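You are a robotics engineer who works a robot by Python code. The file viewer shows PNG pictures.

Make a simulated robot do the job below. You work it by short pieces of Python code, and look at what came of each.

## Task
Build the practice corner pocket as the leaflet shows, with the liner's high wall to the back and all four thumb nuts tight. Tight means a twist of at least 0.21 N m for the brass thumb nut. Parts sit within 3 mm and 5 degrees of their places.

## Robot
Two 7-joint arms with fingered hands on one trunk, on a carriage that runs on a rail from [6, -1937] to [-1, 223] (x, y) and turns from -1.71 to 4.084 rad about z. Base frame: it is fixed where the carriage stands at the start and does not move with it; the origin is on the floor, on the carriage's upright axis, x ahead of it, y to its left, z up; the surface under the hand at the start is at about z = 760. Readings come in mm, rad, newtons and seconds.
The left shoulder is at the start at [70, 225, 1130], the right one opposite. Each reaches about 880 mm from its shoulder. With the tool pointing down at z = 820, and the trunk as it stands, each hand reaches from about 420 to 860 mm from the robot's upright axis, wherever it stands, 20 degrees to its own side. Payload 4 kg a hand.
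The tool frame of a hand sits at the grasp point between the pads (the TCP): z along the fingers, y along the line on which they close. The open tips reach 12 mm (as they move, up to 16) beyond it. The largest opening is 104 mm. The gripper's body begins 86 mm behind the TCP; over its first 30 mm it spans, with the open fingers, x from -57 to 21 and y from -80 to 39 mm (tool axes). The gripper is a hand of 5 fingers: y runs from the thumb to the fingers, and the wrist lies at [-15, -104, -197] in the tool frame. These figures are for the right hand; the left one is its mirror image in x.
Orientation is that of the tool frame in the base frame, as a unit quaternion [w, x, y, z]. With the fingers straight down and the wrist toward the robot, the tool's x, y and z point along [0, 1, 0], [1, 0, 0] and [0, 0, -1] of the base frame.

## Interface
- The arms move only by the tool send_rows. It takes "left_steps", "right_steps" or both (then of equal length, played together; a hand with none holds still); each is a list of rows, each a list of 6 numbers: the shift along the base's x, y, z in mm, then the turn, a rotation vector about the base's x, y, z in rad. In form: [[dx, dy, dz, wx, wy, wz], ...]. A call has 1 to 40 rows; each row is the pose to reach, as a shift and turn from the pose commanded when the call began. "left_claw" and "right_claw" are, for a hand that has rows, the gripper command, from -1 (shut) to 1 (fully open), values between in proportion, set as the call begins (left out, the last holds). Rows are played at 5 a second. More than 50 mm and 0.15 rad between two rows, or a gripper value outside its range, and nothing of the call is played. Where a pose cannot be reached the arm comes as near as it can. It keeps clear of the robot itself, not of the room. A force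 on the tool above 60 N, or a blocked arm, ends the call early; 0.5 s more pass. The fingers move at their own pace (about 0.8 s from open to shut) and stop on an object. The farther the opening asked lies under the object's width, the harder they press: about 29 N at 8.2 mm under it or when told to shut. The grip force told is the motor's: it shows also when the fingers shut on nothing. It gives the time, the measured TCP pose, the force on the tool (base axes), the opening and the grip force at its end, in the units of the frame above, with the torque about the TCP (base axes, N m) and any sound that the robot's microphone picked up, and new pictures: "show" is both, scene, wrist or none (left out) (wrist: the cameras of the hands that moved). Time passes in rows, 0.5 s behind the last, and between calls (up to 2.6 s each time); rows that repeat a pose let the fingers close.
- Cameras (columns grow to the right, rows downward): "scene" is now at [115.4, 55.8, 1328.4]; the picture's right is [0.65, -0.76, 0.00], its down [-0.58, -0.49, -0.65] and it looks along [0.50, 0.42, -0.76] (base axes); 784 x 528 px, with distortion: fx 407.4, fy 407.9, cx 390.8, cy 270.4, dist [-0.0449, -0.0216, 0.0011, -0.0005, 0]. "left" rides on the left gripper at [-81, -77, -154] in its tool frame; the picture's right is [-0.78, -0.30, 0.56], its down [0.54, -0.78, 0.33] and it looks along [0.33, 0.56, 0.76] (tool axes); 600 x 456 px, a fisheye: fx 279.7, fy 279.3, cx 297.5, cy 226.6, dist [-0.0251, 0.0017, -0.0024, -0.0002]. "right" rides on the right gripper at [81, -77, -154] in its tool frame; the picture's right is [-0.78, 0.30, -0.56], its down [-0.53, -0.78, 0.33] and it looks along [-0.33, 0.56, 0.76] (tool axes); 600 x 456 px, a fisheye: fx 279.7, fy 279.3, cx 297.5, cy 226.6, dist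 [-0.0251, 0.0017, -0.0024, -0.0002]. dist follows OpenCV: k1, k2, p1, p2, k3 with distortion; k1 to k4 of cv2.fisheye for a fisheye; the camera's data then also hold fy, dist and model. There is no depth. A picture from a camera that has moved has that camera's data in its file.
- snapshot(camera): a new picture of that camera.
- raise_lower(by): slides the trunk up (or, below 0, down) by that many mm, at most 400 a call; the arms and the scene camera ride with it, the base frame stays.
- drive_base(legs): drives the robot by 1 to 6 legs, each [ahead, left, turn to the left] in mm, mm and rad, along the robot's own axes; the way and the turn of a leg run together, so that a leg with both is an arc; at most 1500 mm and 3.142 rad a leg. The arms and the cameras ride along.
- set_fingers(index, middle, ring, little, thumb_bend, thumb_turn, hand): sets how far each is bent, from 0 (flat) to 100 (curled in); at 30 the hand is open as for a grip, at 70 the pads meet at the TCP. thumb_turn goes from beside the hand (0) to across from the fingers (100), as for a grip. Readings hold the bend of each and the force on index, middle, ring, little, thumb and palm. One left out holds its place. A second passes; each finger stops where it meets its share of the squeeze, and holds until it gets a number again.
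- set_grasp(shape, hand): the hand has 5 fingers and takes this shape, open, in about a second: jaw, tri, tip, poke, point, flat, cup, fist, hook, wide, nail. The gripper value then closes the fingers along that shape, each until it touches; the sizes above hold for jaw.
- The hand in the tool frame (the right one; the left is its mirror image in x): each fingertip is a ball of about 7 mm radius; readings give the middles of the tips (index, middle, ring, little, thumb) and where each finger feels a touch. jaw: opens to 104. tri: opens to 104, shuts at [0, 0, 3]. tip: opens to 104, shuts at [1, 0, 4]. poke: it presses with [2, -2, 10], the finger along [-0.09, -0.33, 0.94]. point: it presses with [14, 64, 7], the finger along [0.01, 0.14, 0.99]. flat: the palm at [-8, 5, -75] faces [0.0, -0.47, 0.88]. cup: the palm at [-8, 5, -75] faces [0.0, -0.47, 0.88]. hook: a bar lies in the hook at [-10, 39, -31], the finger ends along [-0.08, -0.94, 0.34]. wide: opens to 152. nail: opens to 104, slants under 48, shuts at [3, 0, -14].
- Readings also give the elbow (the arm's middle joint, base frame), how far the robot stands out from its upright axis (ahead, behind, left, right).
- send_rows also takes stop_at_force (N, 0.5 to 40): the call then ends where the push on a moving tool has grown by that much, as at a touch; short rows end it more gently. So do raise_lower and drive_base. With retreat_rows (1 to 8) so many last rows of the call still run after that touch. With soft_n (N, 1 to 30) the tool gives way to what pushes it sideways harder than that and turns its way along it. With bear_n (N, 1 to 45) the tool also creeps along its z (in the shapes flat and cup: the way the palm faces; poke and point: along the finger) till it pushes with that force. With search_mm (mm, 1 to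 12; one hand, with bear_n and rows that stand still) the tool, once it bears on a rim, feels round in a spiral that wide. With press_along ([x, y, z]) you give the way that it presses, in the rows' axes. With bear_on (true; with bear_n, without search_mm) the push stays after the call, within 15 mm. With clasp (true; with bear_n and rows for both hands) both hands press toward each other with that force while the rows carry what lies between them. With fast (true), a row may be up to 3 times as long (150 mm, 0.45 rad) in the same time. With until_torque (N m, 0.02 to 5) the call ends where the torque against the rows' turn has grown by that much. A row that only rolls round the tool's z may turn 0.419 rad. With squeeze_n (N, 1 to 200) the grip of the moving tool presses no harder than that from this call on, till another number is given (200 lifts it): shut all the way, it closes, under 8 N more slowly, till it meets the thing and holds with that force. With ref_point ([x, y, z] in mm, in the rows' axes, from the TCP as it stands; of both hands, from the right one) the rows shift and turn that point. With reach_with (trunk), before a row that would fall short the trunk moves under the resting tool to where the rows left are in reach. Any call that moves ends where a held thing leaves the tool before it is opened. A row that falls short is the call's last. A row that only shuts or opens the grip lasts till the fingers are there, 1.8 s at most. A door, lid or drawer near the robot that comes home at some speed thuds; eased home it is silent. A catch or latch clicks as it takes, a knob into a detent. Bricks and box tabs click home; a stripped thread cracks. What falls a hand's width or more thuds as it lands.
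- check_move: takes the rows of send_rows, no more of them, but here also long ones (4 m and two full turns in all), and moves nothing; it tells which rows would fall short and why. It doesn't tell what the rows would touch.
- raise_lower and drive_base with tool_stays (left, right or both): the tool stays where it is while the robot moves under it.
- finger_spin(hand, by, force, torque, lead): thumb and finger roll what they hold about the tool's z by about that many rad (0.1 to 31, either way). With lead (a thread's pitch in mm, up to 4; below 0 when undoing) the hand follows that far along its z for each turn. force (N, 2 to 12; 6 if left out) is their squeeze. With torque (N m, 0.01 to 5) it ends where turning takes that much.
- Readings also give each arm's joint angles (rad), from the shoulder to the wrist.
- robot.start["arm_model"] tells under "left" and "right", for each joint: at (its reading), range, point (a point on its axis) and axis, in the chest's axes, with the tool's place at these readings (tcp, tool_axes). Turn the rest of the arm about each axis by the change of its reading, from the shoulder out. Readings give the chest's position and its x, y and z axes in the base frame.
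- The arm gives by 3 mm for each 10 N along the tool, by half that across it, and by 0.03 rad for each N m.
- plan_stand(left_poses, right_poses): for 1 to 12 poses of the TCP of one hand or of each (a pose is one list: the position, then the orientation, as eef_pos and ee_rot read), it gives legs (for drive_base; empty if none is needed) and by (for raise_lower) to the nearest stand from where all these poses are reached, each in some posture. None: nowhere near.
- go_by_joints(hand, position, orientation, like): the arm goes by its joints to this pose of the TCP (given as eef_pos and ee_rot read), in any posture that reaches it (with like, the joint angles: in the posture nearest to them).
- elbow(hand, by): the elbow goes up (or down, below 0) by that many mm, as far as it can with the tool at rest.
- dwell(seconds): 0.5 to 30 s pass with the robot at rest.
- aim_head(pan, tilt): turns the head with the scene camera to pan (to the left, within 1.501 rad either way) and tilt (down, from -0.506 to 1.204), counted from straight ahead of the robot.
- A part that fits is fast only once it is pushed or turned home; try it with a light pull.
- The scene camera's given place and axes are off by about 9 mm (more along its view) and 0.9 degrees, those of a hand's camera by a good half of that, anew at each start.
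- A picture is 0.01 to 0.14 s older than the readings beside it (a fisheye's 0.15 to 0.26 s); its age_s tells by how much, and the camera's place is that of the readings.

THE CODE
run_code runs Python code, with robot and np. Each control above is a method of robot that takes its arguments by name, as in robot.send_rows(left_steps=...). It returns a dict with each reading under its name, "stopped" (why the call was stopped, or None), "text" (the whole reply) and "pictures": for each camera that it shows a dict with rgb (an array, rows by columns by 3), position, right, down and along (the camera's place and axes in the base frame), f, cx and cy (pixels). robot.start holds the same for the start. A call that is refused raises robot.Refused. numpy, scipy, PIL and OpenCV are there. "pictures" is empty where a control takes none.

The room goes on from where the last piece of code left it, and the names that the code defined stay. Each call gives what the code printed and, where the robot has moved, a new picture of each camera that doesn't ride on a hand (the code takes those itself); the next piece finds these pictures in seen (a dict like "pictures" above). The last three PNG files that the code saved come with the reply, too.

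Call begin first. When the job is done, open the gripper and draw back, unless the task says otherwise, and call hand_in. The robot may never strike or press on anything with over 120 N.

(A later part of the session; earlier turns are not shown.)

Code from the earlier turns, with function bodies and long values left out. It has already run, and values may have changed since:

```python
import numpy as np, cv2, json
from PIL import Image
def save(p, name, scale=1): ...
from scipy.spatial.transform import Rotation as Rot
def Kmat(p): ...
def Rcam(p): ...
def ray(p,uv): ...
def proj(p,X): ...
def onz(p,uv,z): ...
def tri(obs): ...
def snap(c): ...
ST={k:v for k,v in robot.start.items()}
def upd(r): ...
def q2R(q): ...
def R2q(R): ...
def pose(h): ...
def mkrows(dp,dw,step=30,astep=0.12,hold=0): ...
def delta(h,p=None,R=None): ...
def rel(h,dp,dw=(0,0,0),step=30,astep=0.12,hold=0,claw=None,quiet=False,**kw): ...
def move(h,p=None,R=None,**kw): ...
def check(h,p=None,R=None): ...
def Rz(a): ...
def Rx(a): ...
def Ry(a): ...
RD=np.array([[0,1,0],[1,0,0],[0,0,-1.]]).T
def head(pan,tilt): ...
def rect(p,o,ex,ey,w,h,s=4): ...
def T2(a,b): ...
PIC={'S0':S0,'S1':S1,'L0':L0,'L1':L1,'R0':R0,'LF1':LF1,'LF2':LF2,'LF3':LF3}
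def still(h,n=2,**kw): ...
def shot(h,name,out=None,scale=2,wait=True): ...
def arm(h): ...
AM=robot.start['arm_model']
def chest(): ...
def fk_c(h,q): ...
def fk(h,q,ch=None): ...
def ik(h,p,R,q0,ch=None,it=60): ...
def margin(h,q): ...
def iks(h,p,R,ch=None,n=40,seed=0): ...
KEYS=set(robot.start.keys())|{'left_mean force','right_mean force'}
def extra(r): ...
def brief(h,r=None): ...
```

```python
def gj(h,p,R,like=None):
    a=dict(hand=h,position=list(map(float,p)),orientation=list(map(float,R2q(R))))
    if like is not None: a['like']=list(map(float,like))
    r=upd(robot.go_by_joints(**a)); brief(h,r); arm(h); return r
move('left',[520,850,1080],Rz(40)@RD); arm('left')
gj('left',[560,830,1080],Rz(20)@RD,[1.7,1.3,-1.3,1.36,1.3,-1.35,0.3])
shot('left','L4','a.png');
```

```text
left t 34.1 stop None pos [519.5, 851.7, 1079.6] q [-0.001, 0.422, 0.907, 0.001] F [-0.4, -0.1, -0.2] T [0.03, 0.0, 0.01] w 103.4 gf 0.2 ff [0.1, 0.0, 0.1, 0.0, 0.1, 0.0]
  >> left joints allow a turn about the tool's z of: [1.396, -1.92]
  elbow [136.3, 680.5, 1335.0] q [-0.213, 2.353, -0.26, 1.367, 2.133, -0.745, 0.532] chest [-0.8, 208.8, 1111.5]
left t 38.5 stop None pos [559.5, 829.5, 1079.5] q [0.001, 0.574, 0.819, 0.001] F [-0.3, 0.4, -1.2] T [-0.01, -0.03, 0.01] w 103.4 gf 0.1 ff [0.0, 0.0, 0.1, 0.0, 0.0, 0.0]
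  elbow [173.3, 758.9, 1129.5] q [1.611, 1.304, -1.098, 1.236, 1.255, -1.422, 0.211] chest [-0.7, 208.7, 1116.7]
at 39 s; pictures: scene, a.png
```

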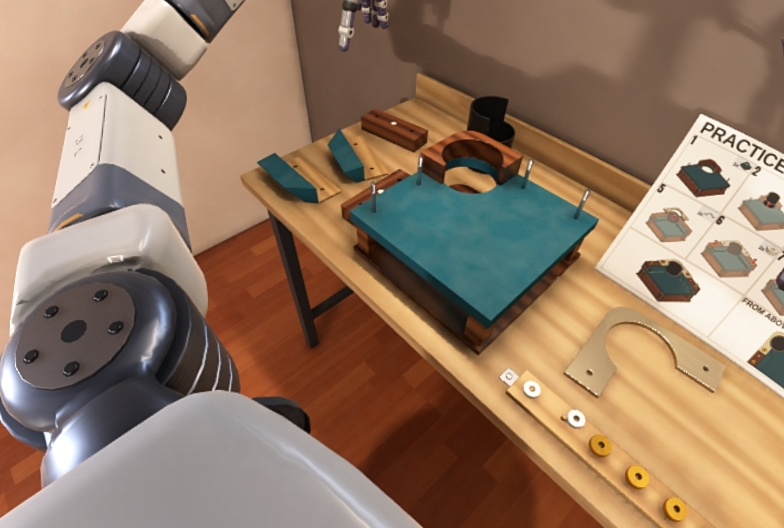

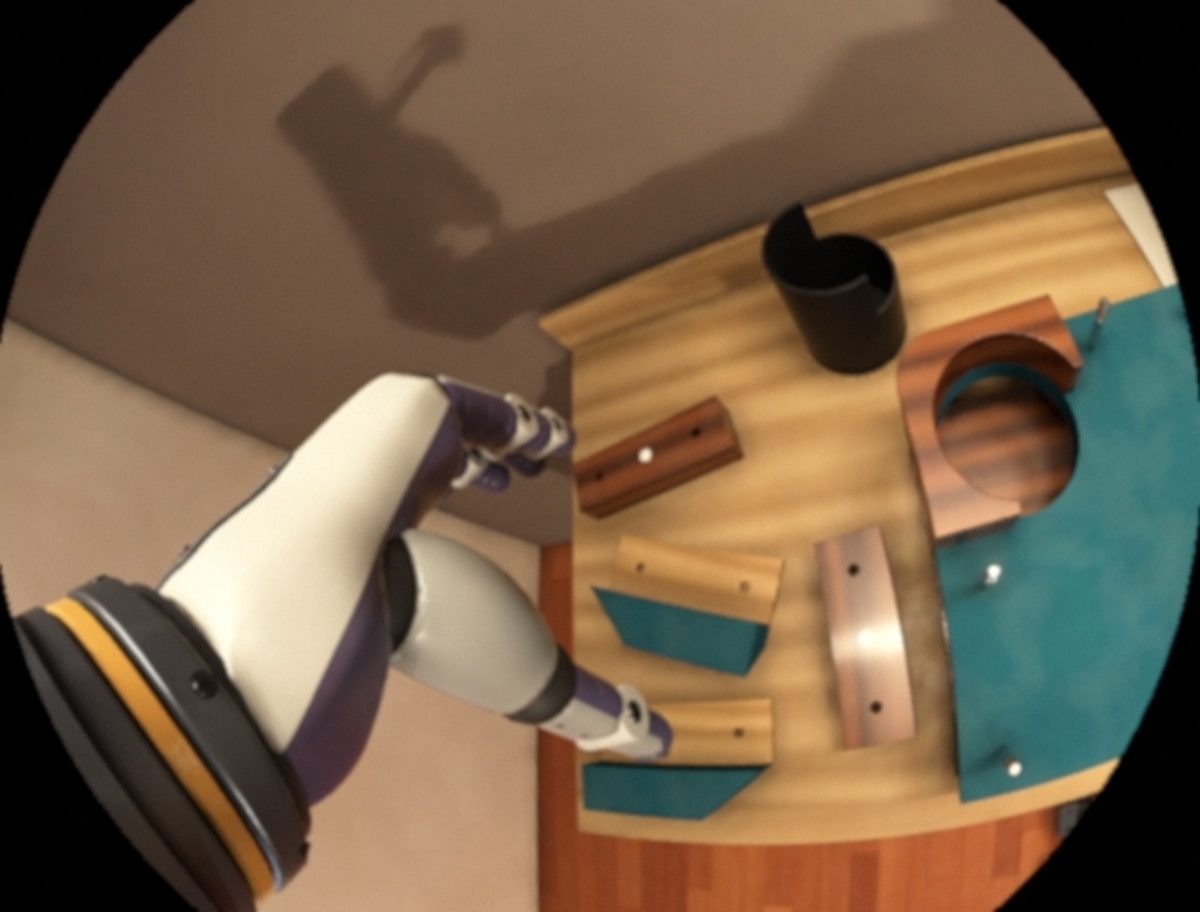

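```python
def look(h,p,R,name,out,**kw):
    r=robot.check_move(**{h+'_steps':mkrows(*delta(h,p,R))})
    if 'every row is in reach' not in r['text']:
        print('SKIP',name,r['text']); return
    move(h,p,R,hold=1,**kw); arm(h); return shot(h,name,out)
look('left',[720,760,1010],Rz(10)@RD,'L5','a.png')
look('left',[560,700,1010],Rz(-35)@RD,'L6','b.png')
look('left',[500,680,1010],Rz(40)@RD,'L7','c.png');
```

```text
left t 41.1 stop None pos [719.5, 760.8, 1010.4] q [-0.002, 0.643, 0.766, -0.002] F [0.4, -0.2, 0.2] T [-0.01, 0.01, 0.0] w 103.4 gf 0.0 ff [0.1, 0.1, 0.0, 0.0, 0.0, 0.1]
  >> left joints allow a turn about the tool's z of: [0.175, -1.047]
  elbow [317.0, 664.3, 1128.3] q [1.58, 0.798, -1.091, 0.614, 1.21, -1.21, -0.068] chest [-1.1, 208.8, 1116.8]
left t 43.7 stop None pos [559.8, 697.4, 1010.7] q [0.001, 0.887, 0.462, 0.001] F [1.0, 0.1, -0.2] T [-0.02, 0.02, -0.01] w 103.4 gf 0.1 ff [0.0, 0.0, 0.1, 0.0, 0.1, 0.0]
  >> left joints allow a turn about the tool's z of: [1.047, -3.316]
  elbow [178.4, 756.2, 1100.7] q [1.288, 1.281, -0.923, 1.354, 1.754, -1.368, -0.565] chest [0.3, 207.8, 1120.9]
left t 47.0 stop None pos [500.4, 683.4, 1009.9] q [0.003, 0.423, 0.906, 0.002] F [0.3, 0.2, 0.6] T [0.01, 0.0, -0.02] w 103.4 gf 0.0 ff [0.0, 0.0, 0.0, 0.1, 0.1, 0.0]
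  >> left joints allow a turn about the tool's z of: [2.443, -2.094]
  elbow [140.1, 766.6, 1110.9] q [1.246, 1.415, -0.942, 1.962, 1.035, -1.614, 1.129] chest [-0.2, 207.8, 1120.9]
at 48 s; pictures: scene, a.png, b.png, c.png
```

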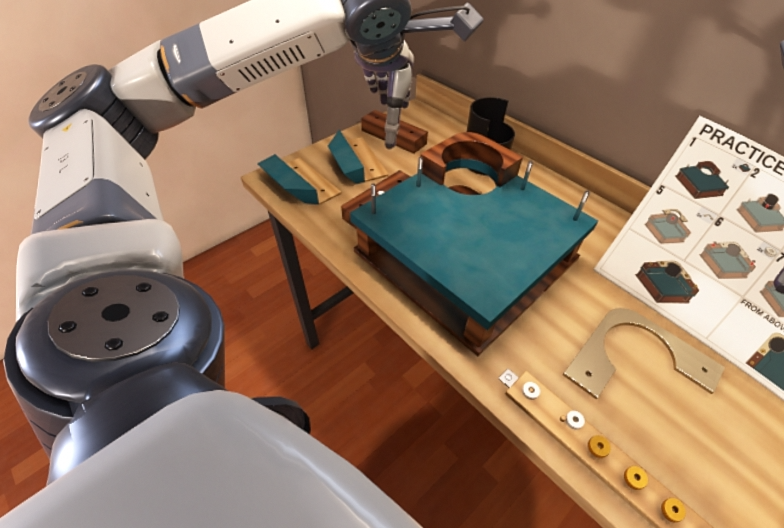

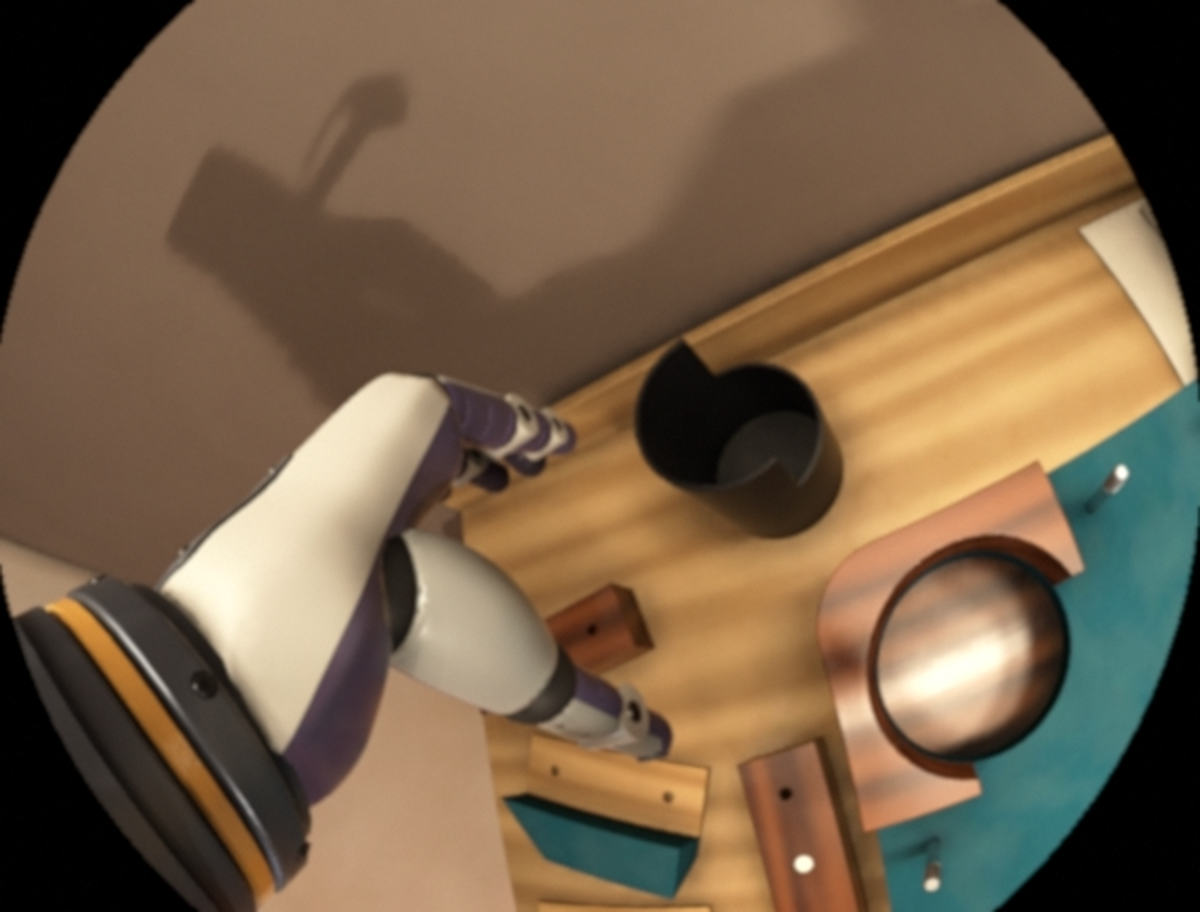

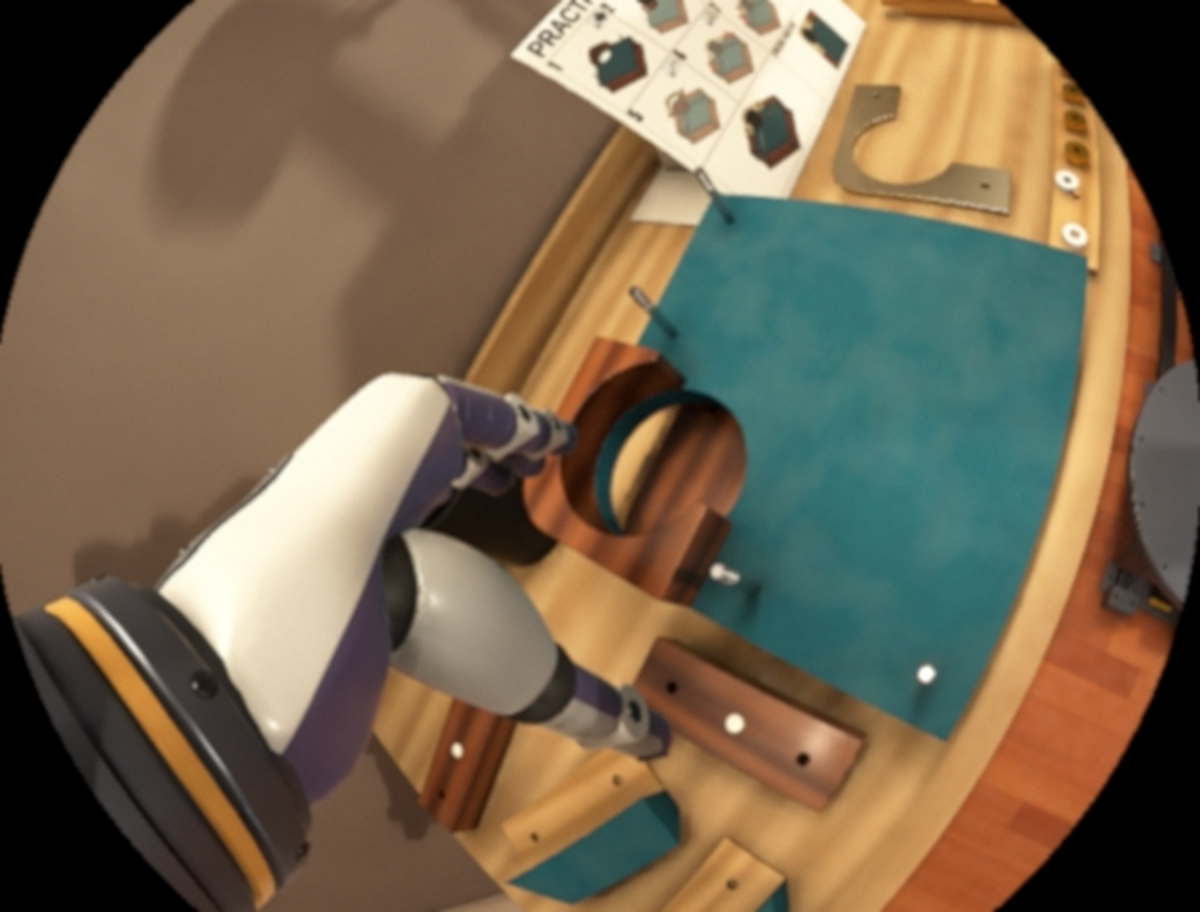

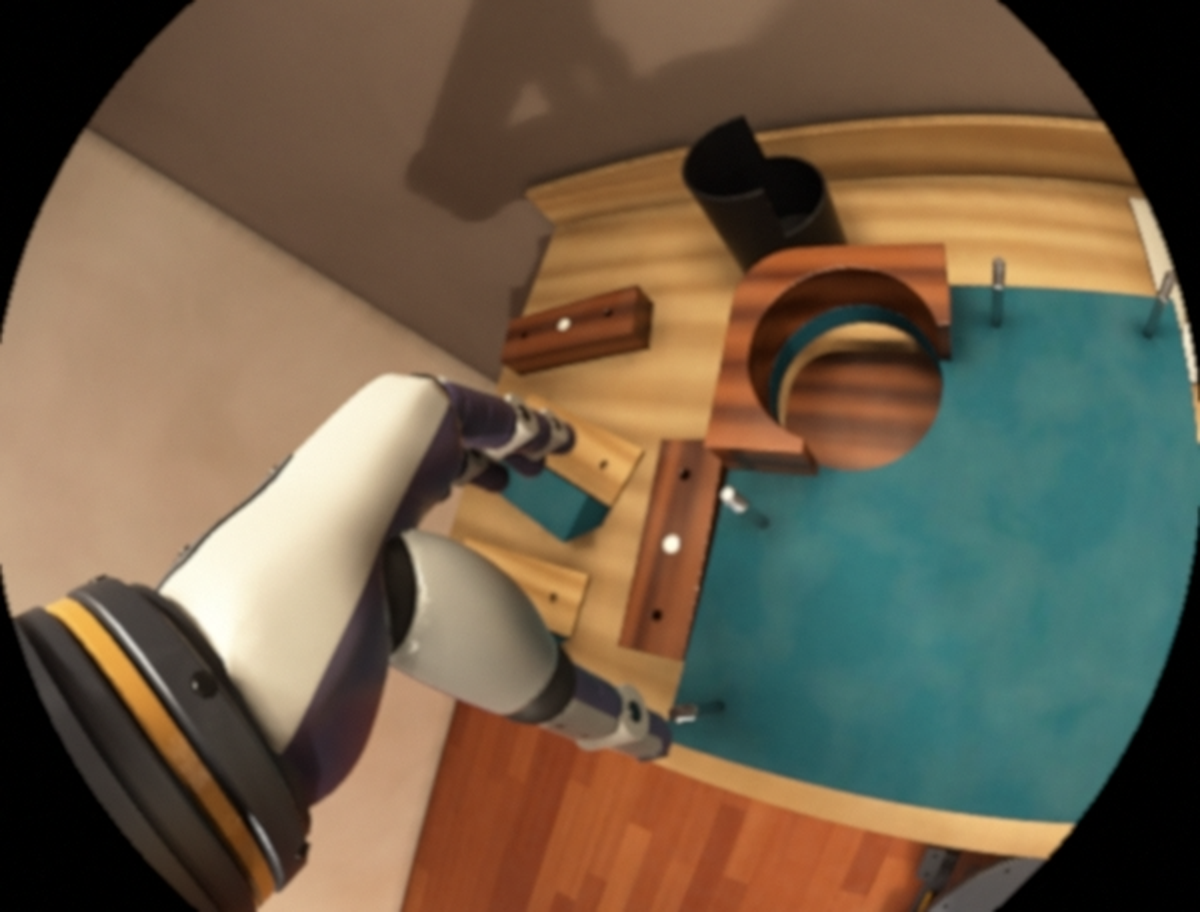

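```python
look('left',[480,880,1000],Rx(-25)@Rz(10)@RD,'L8','a.png')
look('left',[520,900,980],Ry(25)@Rz(30)@RD,'L9','b.png')
look('left',[520,560,1010],Ry(15)@Rx(15)@Rz(-20)@RD,'L10','c.png');
```

```text
left t 49.6 stop None pos [479.3, 877.4, 998.8] q [0.136, 0.628, 0.748, -0.167] F [1.3, 0.1, -0.1] T [-0.01, -0.02, 0.04] w 103.4 gf 0.0 ff [0.1, 0.0, 0.1, 0.0, 0.1, 0.0]
  >> left joints allow a turn about the tool's z of: [0.524, -2.094]
  elbow [122.7, 767.8, 1114.6] q [1.197, 1.454, -0.887, 0.915, 1.906, -1.389, -0.253] chest [-0.4, 209.6, 1123.7]
left t 52.2 stop None pos [519.5, 900.4, 980.5] q [-0.186, 0.49, 0.845, -0.109] F [0.1, 0.0, 0.6] T [0.0, -0.02, -0.02] w 103.4 gf 0.2 ff [0.1, 0.1, 0.0, 0.0, 0.1, 0.0]
  >> left joints allow a turn about the tool's z of: [0.524, -1.396]
  elbow [232.6, 731.4, 1120.0] q [1.487, 1.124, -1.068, 0.815, 1.011, -1.606, 0.045] chest [-0.6, 209.8, 1123.7]
left t 55.8 stop None pos [518.7, 559.7, 1010.8] q [-0.181, 0.813, 0.552, -0.032] F [0.3, -0.3, -1.0] T [-0.01, -0.02, -0.02] w 103.4 gf 0.0 ff [0.1, 0.0, 0.1, 0.0, 0.0, 0.1]
  >> left joints allow a turn about the tool's z of: [1.92, -2.443]
  elbow [242.4, 727.5, 1103.4] q [1.354, 1.082, -0.979, 1.801, 1.335, -1.717, 0.197] chest [-0.3, 209.4, 1129.8]
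at 56 s; pictures: scene, a.png, b.png, c.png
```

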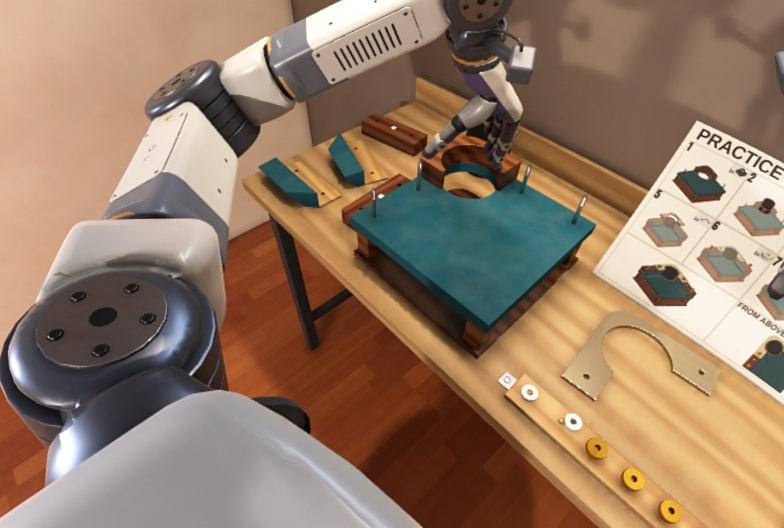

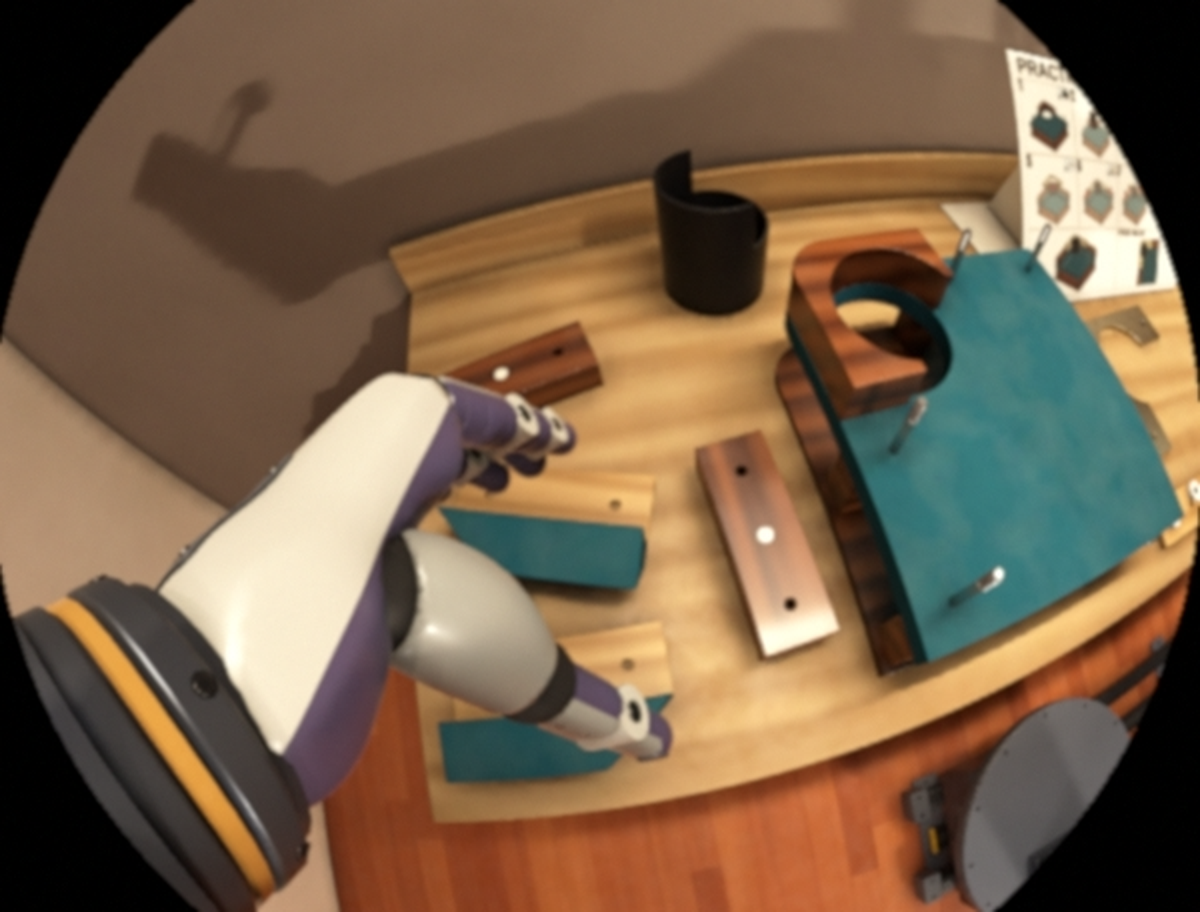

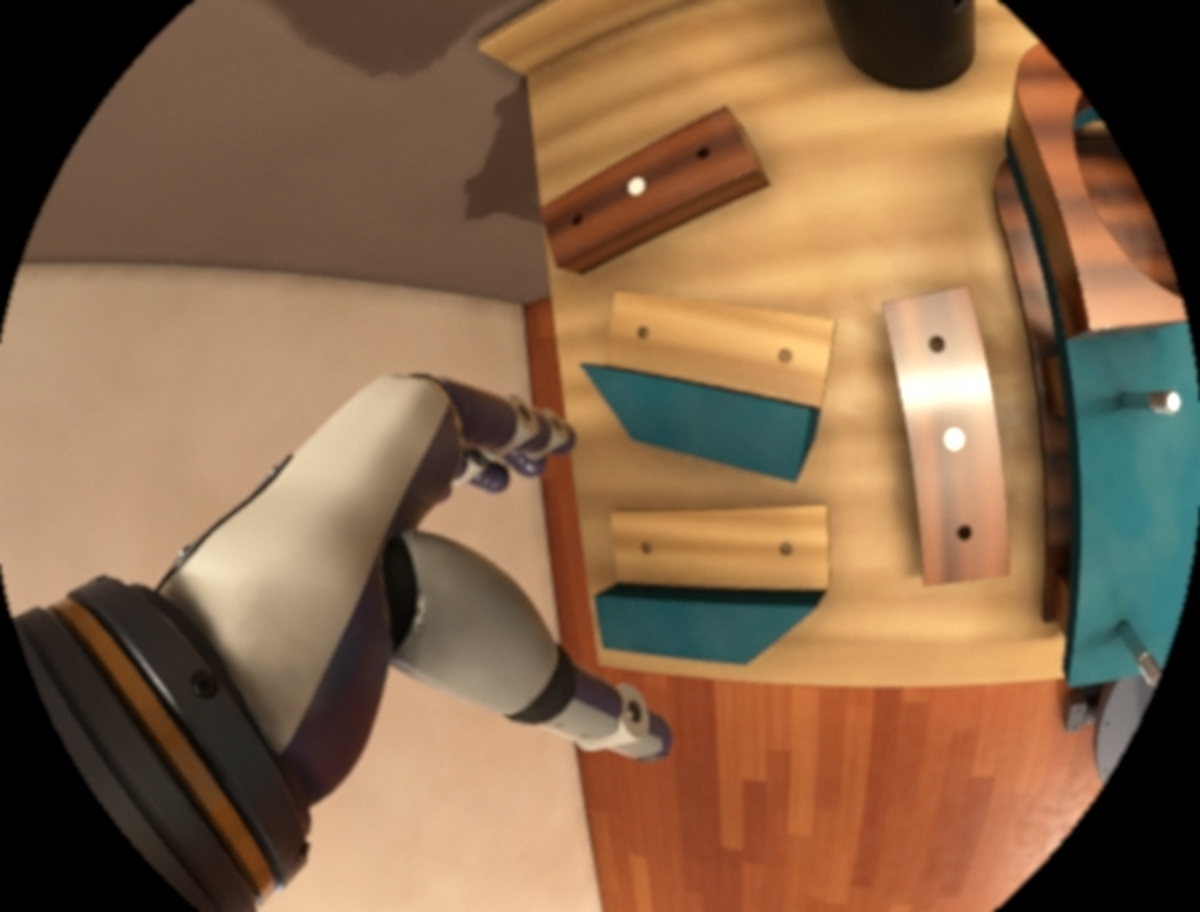

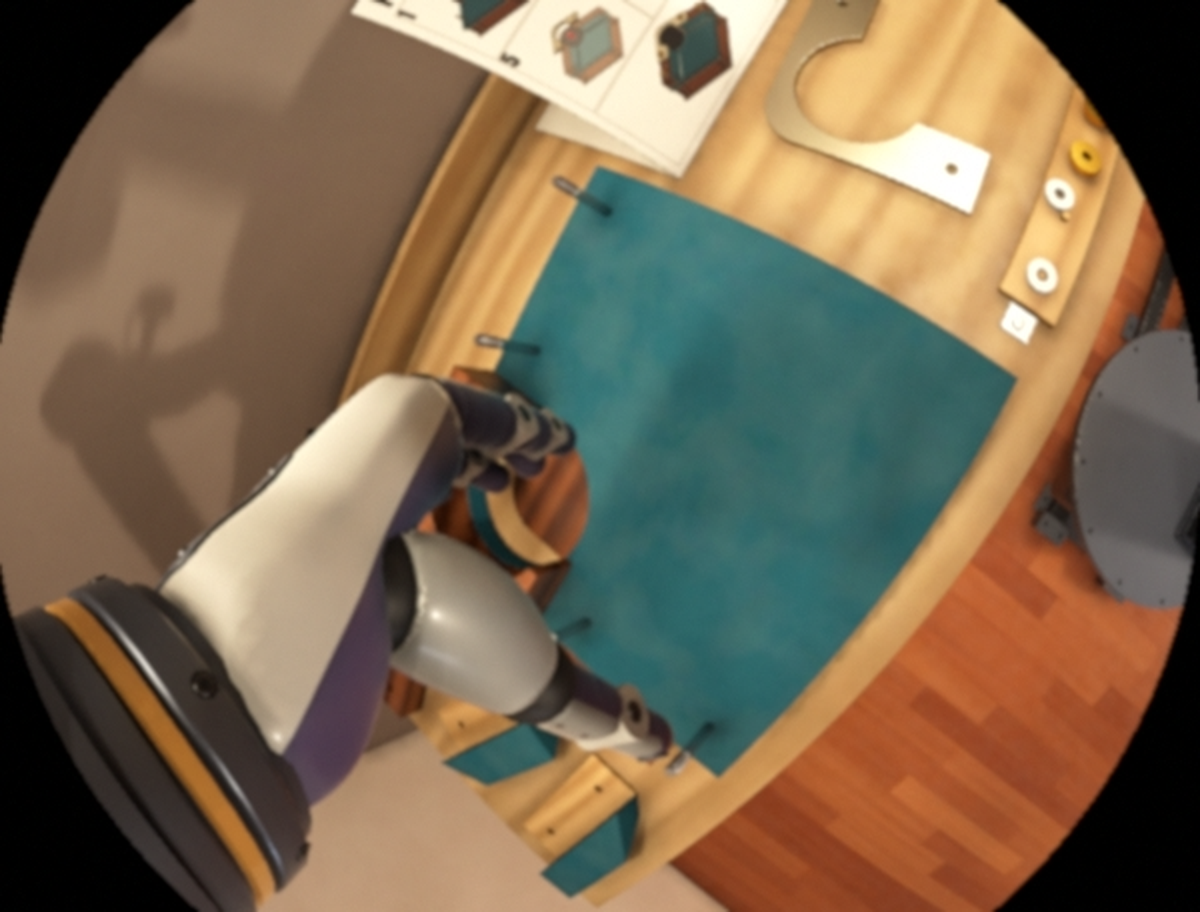

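```python
from scipy.optimize import least_squares
def gray(p): return np.asarray(p['rgb']).astype(np.float32).mean(2)
def blob(p,uv,r,pol,ch=None):
    g=gray(p) if ch is None else np.asarray(p['rgb']).astype(np.float32)[...,ch]
    c=np.array(uv,float)
    for _ in range(4):
        s=0.25; n=int(1.7*r/s); a=np.arange(-n,n+1)*s
        U,V=np.meshgrid(a,a); I=cv2.remap(g,(U+c[0]).astype(np.float32),(V+c[1]).astype(np.float32),cv2.INTER_LINEAR)
        D=np.hypot(U,V); ring=(D>1.25*r)&(D<1.65*r)
        A=np.c_[np.ones(ring.sum()),U[ring],V[ring]]; k=np.linalg.lstsq(A,I[ring],rcond=None)[0]
        W=pol*(I-(k[0]+k[1]*U+k[2]*V)); W[D>1.25*r]=0
        W=np.clip(W-0.35*W.max(),0,0.35*W.max())
        if W.sum()<=0: break
        c=c+np.array([(W*U).sum(),(W*V).sum()])/W.sum()
    return c
RAW=dict(
L1=dict(rAd=(686,507),rA1=(705,544),rA2=(667,471),cB1=(553,525),cB2=(614,513),cA1=(571,634),cA2=(637,602),ph1=(1023,307),ph2=(1008,197)),
L2=dict(rBd=(845,233),rB1=(790,250),rB2=(901,215),cB1=(834,350),cB2=(959,374),cA1=(814,545),cA2=(957,541),rAd=(1101,423),rA2=(1081,353),rA1=(1117,500)),
L3=dict(rBd=(857,431),rB1=(784,432),rB2=(934,429),cB1=(793,572),cB2=(915,658),cA1=(692,769),cA2=(825,827),rA2=(1053,705),rAd=(1025,793),rA1=(990,873)),
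L4=dict(rBd=(645,455),rB1=(599,476),rB2=(695,432),cB1=(640,567),cB2=(744,586),cA2=(738,732),rA2=(853,569),rA1=(876,707)),
L5=dict(rB2=(591,630),cB1=(555,771),cB2=(668,797),rA2=(786,793),rAd=(803,863)),
L6=dict(rBd=(457,750),cB1=(534,837),cB2=(617,780),cA2=(731,884),rA2=(671,687),rAd=(734,723),rA1=(803,759),ph1=(985,186),ph2=(878,95)),
L7=dict(rBd=(563,324),rB1=(524,334),rB2=(608,313),cB2=(603,464),cA2=(553,597),rA2=(685,473),rAd=(671,544),rA1=(657,614)),
L8=dict(rBd=(501,374),rB2=(559,352),cB2=(615,504),cA2=(628,664),rA2=(741,470),rAd=(765,535),rA1=(790,604)),
L9=dict(rBd=(636,186),rB1=(577,219),rB2=(702,152),cB1=(643,332),cB2=(785,355),cA1=(646,548),cA2=(786,548),rA2=(936,344),rAd=(954,439),rA1=(964,532)),
L10=dict(ph1=(951,168),cB1=(463,722),cA1=(550,831),cA2=(598,789)),
L0=dict(ph1=(888,329),ph2=(892,188)))
OBS=[]
for n,d in RAW.items():
    for f,uv in d.items():
        u0=T2(*uv); u=blob(PIC[n],u0,5.5 if f.endswith('d') else 4,1 if f.endswith('d') else -1)
        if np.linalg.norm(u-u0)>1.3: print('moved',n,f,u-u0)
        OBS.append((n,f,u))
CAL={'left':np.zeros(6),'right':np.zeros(6),'scene':np.zeros(6)}
def camof(n): return {'L':'left','R':'right','S':'scene'}[n[0]] if not n.startswith('LF') else 'right'
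def corr(p,c):
    q=dict(p); R=Rcam(p); U,_,Vt=np.linalg.svd(R); R=U@Vt
    q['position']=p['position']+R@c[:3]; R=R@Rot.from_rotvec(c[3:]).as_matrix()
    q['right'],q['down'],q['along']=R.T; return q
ADJ={}
def C(n): return corr(PIC[n],CAL[camof(n)]+ADJ.get(n,0))
def BA(OBS,cams,sp=0.4,sr=0.001,spx=0.25,extra_res=None):
    fs=sorted({o[1] for o in OBS}); ns=sorted({o[0] for o in OBS})
    X0=np.array([tri([(C(n),u) for n,f,u in OBS if f==g])[0] for g in fs])
    byn={n:([fs.index(o[1]) for o in OBS if o[0]==n],np.array([o[2] for o in OBS if o[0]==n])) for n in ns}
    sc=np.array([1,1,1,.003,.003,.003])
    def un(x):
        X=x[:3*len(fs)].reshape(-1,3); c=x[3*len(fs):3*len(fs)+6*len(cams)].reshape(-1,6)*sc; a=x[3*len(fs)+6*len(cams):].reshape(-1,6)*sc
        cal=dict(CAL); cal.update(dict(zip(cams,c))); return X,cal,a
    def res(x):
        X,cal,a=un(x); r=[]
        for i,n in enumerate(ns):
            r.append(((proj(corr(PIC[n],cal[camof(n)]+a[i]),X[byn[n][0]])-byn[n][1])/spx).ravel())
        r.append((a/np.array([sp]*3+[sr]*3)).ravel())
        for c in cams: r.append(cal[c]/np.array([6]*3+[.012]*3))
        if extra_res: r.append(np.asarray(extra_res(dict(zip(fs,X)))))
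        return np.concatenate(r)
    x0=np.r_[X0.ravel(),np.concatenate([CAL[c]/sc for c in cams]) if cams else [],np.zeros(6*len(ns))]
    s=least_squares(res,x0,loss='soft_l1',f_scale=2)
    X,cal,a=un(s.x); cov=np.linalg.inv(s.jac.T@s.jac); sd=np.sqrt(np.diag(cov))
    r=res(s.x)[:2*len(OBS)]*spx; print('rms px',r.std(),'max',np.abs(r).max())
    for i,c in enumerate(cams): print(c,cal[c][:3],np.degrees(cal[c][3:]),'sd',sd[3*len(fs)+6*i:][:6])
    for i,f in enumerate(fs): print(f,X[i].round(1),sd[3*i:3*i+3].round(1))
    print('adj rms',a[:,:3].std(),np.degrees(a[:,3:].std()))
    return dict(zip(fs,X)),cal,dict(zip(ns,a))
PT,cal,adj=BA(OBS,['left'])
for a,b in [('rA1','rA2'),('rB1','rB2'),('cA1','cA2'),('cB1','cB2'),('ph1','ph2')]: print(a,b,np.linalg.norm(PT[a]-PT[b]))
```

```text
moved L1 cB1 [-1.523  2.068]
moved L1 ph2 [ 1.349 -1.396]
moved L6 ph2 [ 0.836 -3.296]
moved L10 cB1 [-0.99   1.203]
rms px 0.15490372933811258 max 1.042792761369185
left [ 1.826 -5.364 -2.45 ] [0.35  0.485 0.128] sd [0.832 0.76  0.886 0.448 0.451 0.455]
cA1 [ 479.9 1000.   766.8] [0.6 0.7 1.3]
cA2 [477.1 889.8 766.9] [0.5 0.6 1.1]
cB1 [642.3 980.3 766.6] [0.7 0.8 1.2]
cB2 [607.3 875.8 767. ] [0.6 0.6 1.1]
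ph1 [523.5 266.3 766.6] [1.  1.  1.8]
ph2 [657.3 146.3 782.2] [1.6 1.7 2.1]
rA1 [488.5 767.  795.5] [0.5 0.5 1. ]
rA2 [598.5 774.  795.5] [0.6 0.6 1.1]
rAd [543.5 770.6 796.1] [0.6 0.6 1. ]
rB1 [ 734.9 1006.1  797.1] [0.9 1.  1.4]
rB2 [753.6 898.  795.7] [0.8 0.8 1.2]
rBd [744.5 952.6 796.1] [0.9 0.8 1.3]
adj rms 0.24459468430248676 0.03059369774731562
rA1 rA2 110.2275794822014
rB1 rB2 109.65580309780043
cA1 cA2 110.27178491933279
cB1 cB2 110.27723953484595
ph1 ph2 180.37157215805985
at 56 s; pictures: none, as the robot has not moved
```

```python
OBS=[o for o in OBS if (o[0],o[1]) not in [('L1','cB1'),('L1','ph2'),('L6','ph2'),('L10','cB1'),('L0','ph2')]]
PT,cal,adj=BA(OBS,['left']); CAL.update(cal); ADJ.update(adj)
def TR(**d):
    X,e=tri([(C(n),T2(*uv)) for n,uv in d.items()]); return X.round(1),e
print('slate near-right',TR(L6=(1087,256),L10=(1017,378),L1=(1002,393),L0=(810,457)))
print('slate near-left',TR(L6=(946,741),L10=(719,778),L4=(961,802),L8=(924,661),L9=(1069,686),L1=(762,560)))
print('slate far-right',TR(L6=(716,194),L10=(599,166),L0=(650,237),L8=(1027,250)))
print('s1 top',TR(L6=(926,674),L4=(1014,768),L8=(998,574),L7=(676,715),L9=(1153,678)))
print('s2 top',TR(L6=(717,571),L4=(993,573),L8=(920,401),L7=(728,494),L9=(1171,402),L5=(932,884)))
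print('s3 top',TR(L6=(633,290),L4=(1105,300),L8=(968,232),L7=(999,261),L5=(1122,471),L10=(478,341)))
print('s4 top',TR(L6=(700,171),L8=(1047,228),L7=(1169,273),L10=(557,182),L0=(607,232)))
print('s1 base',TR(L8=(952,602),L7=(720,706),L9=(1124,626),L10=(711,727)))
print('s2 base',TR(L8=(895,450),L7=(765,523),L9=(1124,400),L10=(588,623)))
print('s3 base',TR(L6=(674,335),L7=(997,323),L5=(1090,509),L10=(538,350)))
print('s4 base',TR(L6=(731,220),L7=(1148,335),L10=(609,212),L8=(1028,270)))
print('block c1',TR(L4=(934,538),L5=(865,831),L7=(705,445),L8=(855,391),L9=(1086,331)))
print('block c2',TR(L4=(1048,295),L5=(1038,461),L7=(944,244),L8=(918,229),L6=(597,339)))
print('liner far tip',TR(L4=(801,204),L5=(683,341),L7=(744,117),L8=(690,151),L2=(1006,28)))
print('liner near tip',TR(L4=(866,275),L5=(777,460),L7=(763,188),L8=(753,202)))
print('liner far step',TR(L4=(816,238),L5=(717,375),L7=(765,159),L8=(692,194),L2=(1011,70)))
```

```text
rms px 0.11992052465814265 max 0.7104193298983148
left [ 1.82 -5.29 -2.39] [0.336 0.495 0.102] sd [0.833 0.764 0.887 0.453 0.46  0.451]
cA1 [ 479.7 1000.   766.6] [0.6 0.7 1.3]
cA2 [477.  889.7 766.8] [0.5 0.6 1.1]
cB1 [642.3 980.2 766.5] [0.7 0.8 1.3]
cB2 [607.3 875.7 766.9] [0.6 0.6 1.1]
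ph1 [523.5 266.5 766.8] [1.  1.  1.8]
rA1 [488.5 766.9 795.4] [0.5 0.5 1. ]
rA2 [598.5 773.9 795.4] [0.6 0.6 1.1]
rAd [543.5 770.5 796. ] [0.6 0.6 1. ]
rB1 [ 734.8 1006.1  797. ] [1.  1.  1.4]
rB2 [753.5 898.  795.5] [0.9 0.8 1.2]
rBd [744.4 952.6 795.9] [0.9 0.8 1.3]
adj rms 0.2402374758218686 0.029270083644738567
slate near-right (array([422.8, 400.6, 855.3]), [[0.2, 1.5], [-0.0, -0.1], [1.0, -0.5], [-1.0, -0.5]])
slate near-left (array([417.3, 705.5, 858.2]), [[-0.1, -0.2], [0.1, -0.9], [-0.5, 0.7], [1.8, 0.1], [-0.6, -0.9], [-0.7, 0.3]])
slate far-right (array([727.8, 406.8, 856.8]), [[-0.2, 0.4], [0.1, -0.1], [-0.0, -0.2], [0.3, 0.1]])
s1 top (array([447.1, 677.3, 918.4]), [[0.2, -0.7], [0.0, 0.5], [-1.1, 0.8], [-0.7, -0.6], [1.4, -0.4]])
s2 top (array([557.4, 679.8, 919.9]), [[0.2, 0.2], [0.0, -0.7], [0.6, 0.7], [-0.6, 0.2], [0.3, -0.6], [-0.4, -0.3]])
s3 top (array([695.9, 546. , 920.1]), [[-0.2, -0.5], [-0.0, 0.6], [0.1, -0.3], [-0.6, 0.5], [-0.5, 0.8], [-0.1, -1.1]])
s4 top (array([698.8, 435.9, 917.6]), [[-0.7, 0.1], [0.0, -0.4], [-0.2, 1.7], [0.5, -0.8], [-0.3, -0.0]])
s1 base (array([447.1, 676.9, 859.8]), [[0.4, -0.3], [-0.4, 0.6], [-0.6, 0.3], [-0.2, -0.7]])
s2 base (array([557.1, 678.8, 860.3]), [[-0.5, 0.1], [-0.8, 0.2], [0.8, 0.4], [-0.0, -0.7]])
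s3 base (array([695.8, 545.7, 859.4]), [[0.4, -0.4], [-0.6, 0.5], [0.0, -0.8], [-0.2, 0.1]])
s4 base (array([696.5, 436.1, 861.4]), [[0.2, -0.3], [-0.4, -0.3], [-0.3, -0.2], [0.0, 0.3]])
block c1 (array([587.6, 709. , 899. ]), [[0.5, 0.2], [-0.4, -0.4], [-0.4, 1.3], [-0.9, -0.6], [1.0, -0.5]])
block c2 (array([723.4, 577.8, 900.7]), [[0.3, -0.1], [-0.1, 0.3], [-0.7, 0.3], [-0.6, 0.2], [0.0, -1.3]])
liner far tip (array([883.8, 732.4, 896.1]), [[-0.1, -0.8], [0.7, 0.3], [-0.5, -0.1], [-0.0, 0.2], [-0.0, 0.2]])
liner near tip (array([785.5, 704.4, 897.3]), [[0.1, 0.1], [-1.3, -1.6], [-0.5, 0.8], [0.9, 0.2]])
liner far step (array([886.3, 732.4, 843. ]), [[0.3, 0.5], [-1.0, 0.3], [0.4, -0.6], [-0.2, -0.6], [0.4, 0.7]])
at 56 s; pictures: none, as the robot has not moved
```

```python
from PIL import ImageDraw
def ortho(p,cx,cy,z,half,s=5,gamma=1.0,grid=10,marks=(),circles=(),lines=()):
    # up = +x, left = +y
    im=rect(p,[cx+half,cy+half,z],[0,-1,0],[-1,0,0],2*half,2*half,s)
    if gamma!=1: im=(255*(im/255.)**gamma).astype(np.uint8)
    im=Image.fromarray(im); d=ImageDraw.Draw(im)
    f=lambda x,y:((cy+half-y)*s,(cx+half-x)*s)
    if grid:
        for x in np.arange(np.ceil((cx-half)/grid)*grid,cx+half,grid):
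            v=f(x,0)[1]; d.line([(0,v),(8,v)],fill='yellow')
            if x%(2*grid)==0: d.text((10,v-5),str(int(x)),fill='yellow')
        for y in np.arange(np.ceil((cy-half)/grid)*grid,cy+half,grid):
            u=f(0,y)[0]; d.line([(u,0),(u,8)],fill='yellow')
            if y%(2*grid)==0: d.text((u-9,10),str(int(y)),fill='yellow')
    for m in marks:
        u,v=f(m[0],m[1]); d.line([(u-5,v),(u+5,v)],fill='red'); d.line([(u,v-5),(u,v+5)],fill='red')
    for x,y,r in circles:
        u,v=f(x,y); d.ellipse([u-r*s,v-r*s,u+r*s,v+r*s],outline='lime')
    for l in lines: d.line([f(q[0],q[1]) for q in l],fill='lime')
    return im
def tile(ims,name,cols=2):
    w=max(i.width for i in ims); h=max(i.height for i in ims); rows=(len(ims)+cols-1)//cols
    o=Image.new('RGB',(w*cols,h*rows))
    for k,i in enumerate(ims): o.paste(i,((k%cols)*w,(k//cols)*h))
    o.save(name)
tile([ortho(C('L5'),650,640,900,90,4,circles=[(650,633,55)]),ortho(C('L7'),650,640,900,90,4,circles=[(650,633,55)]),ortho(C('L6'),650,640,857,90,4,circles=[(650,633,55)]),ortho(C('L7'),650,640,857,90,4,circles=[(650,633,55)])],'a.png')
cl=[(835,718,52)]
tile([ortho(C('L5'),835,718,896,80,4.5,0.5,circles=cl),ortho(C('L5'),835,718,843,80,4.5,0.5,circles=cl),ortho(C('L5'),835,718,760,80,4.5,0.5,circles=cl),ortho(C('L4'),835,718,896,80,4.5,0.5,circles=cl)],'b.png')
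```

```text
at 56 s; pictures: a.png, b.png
```

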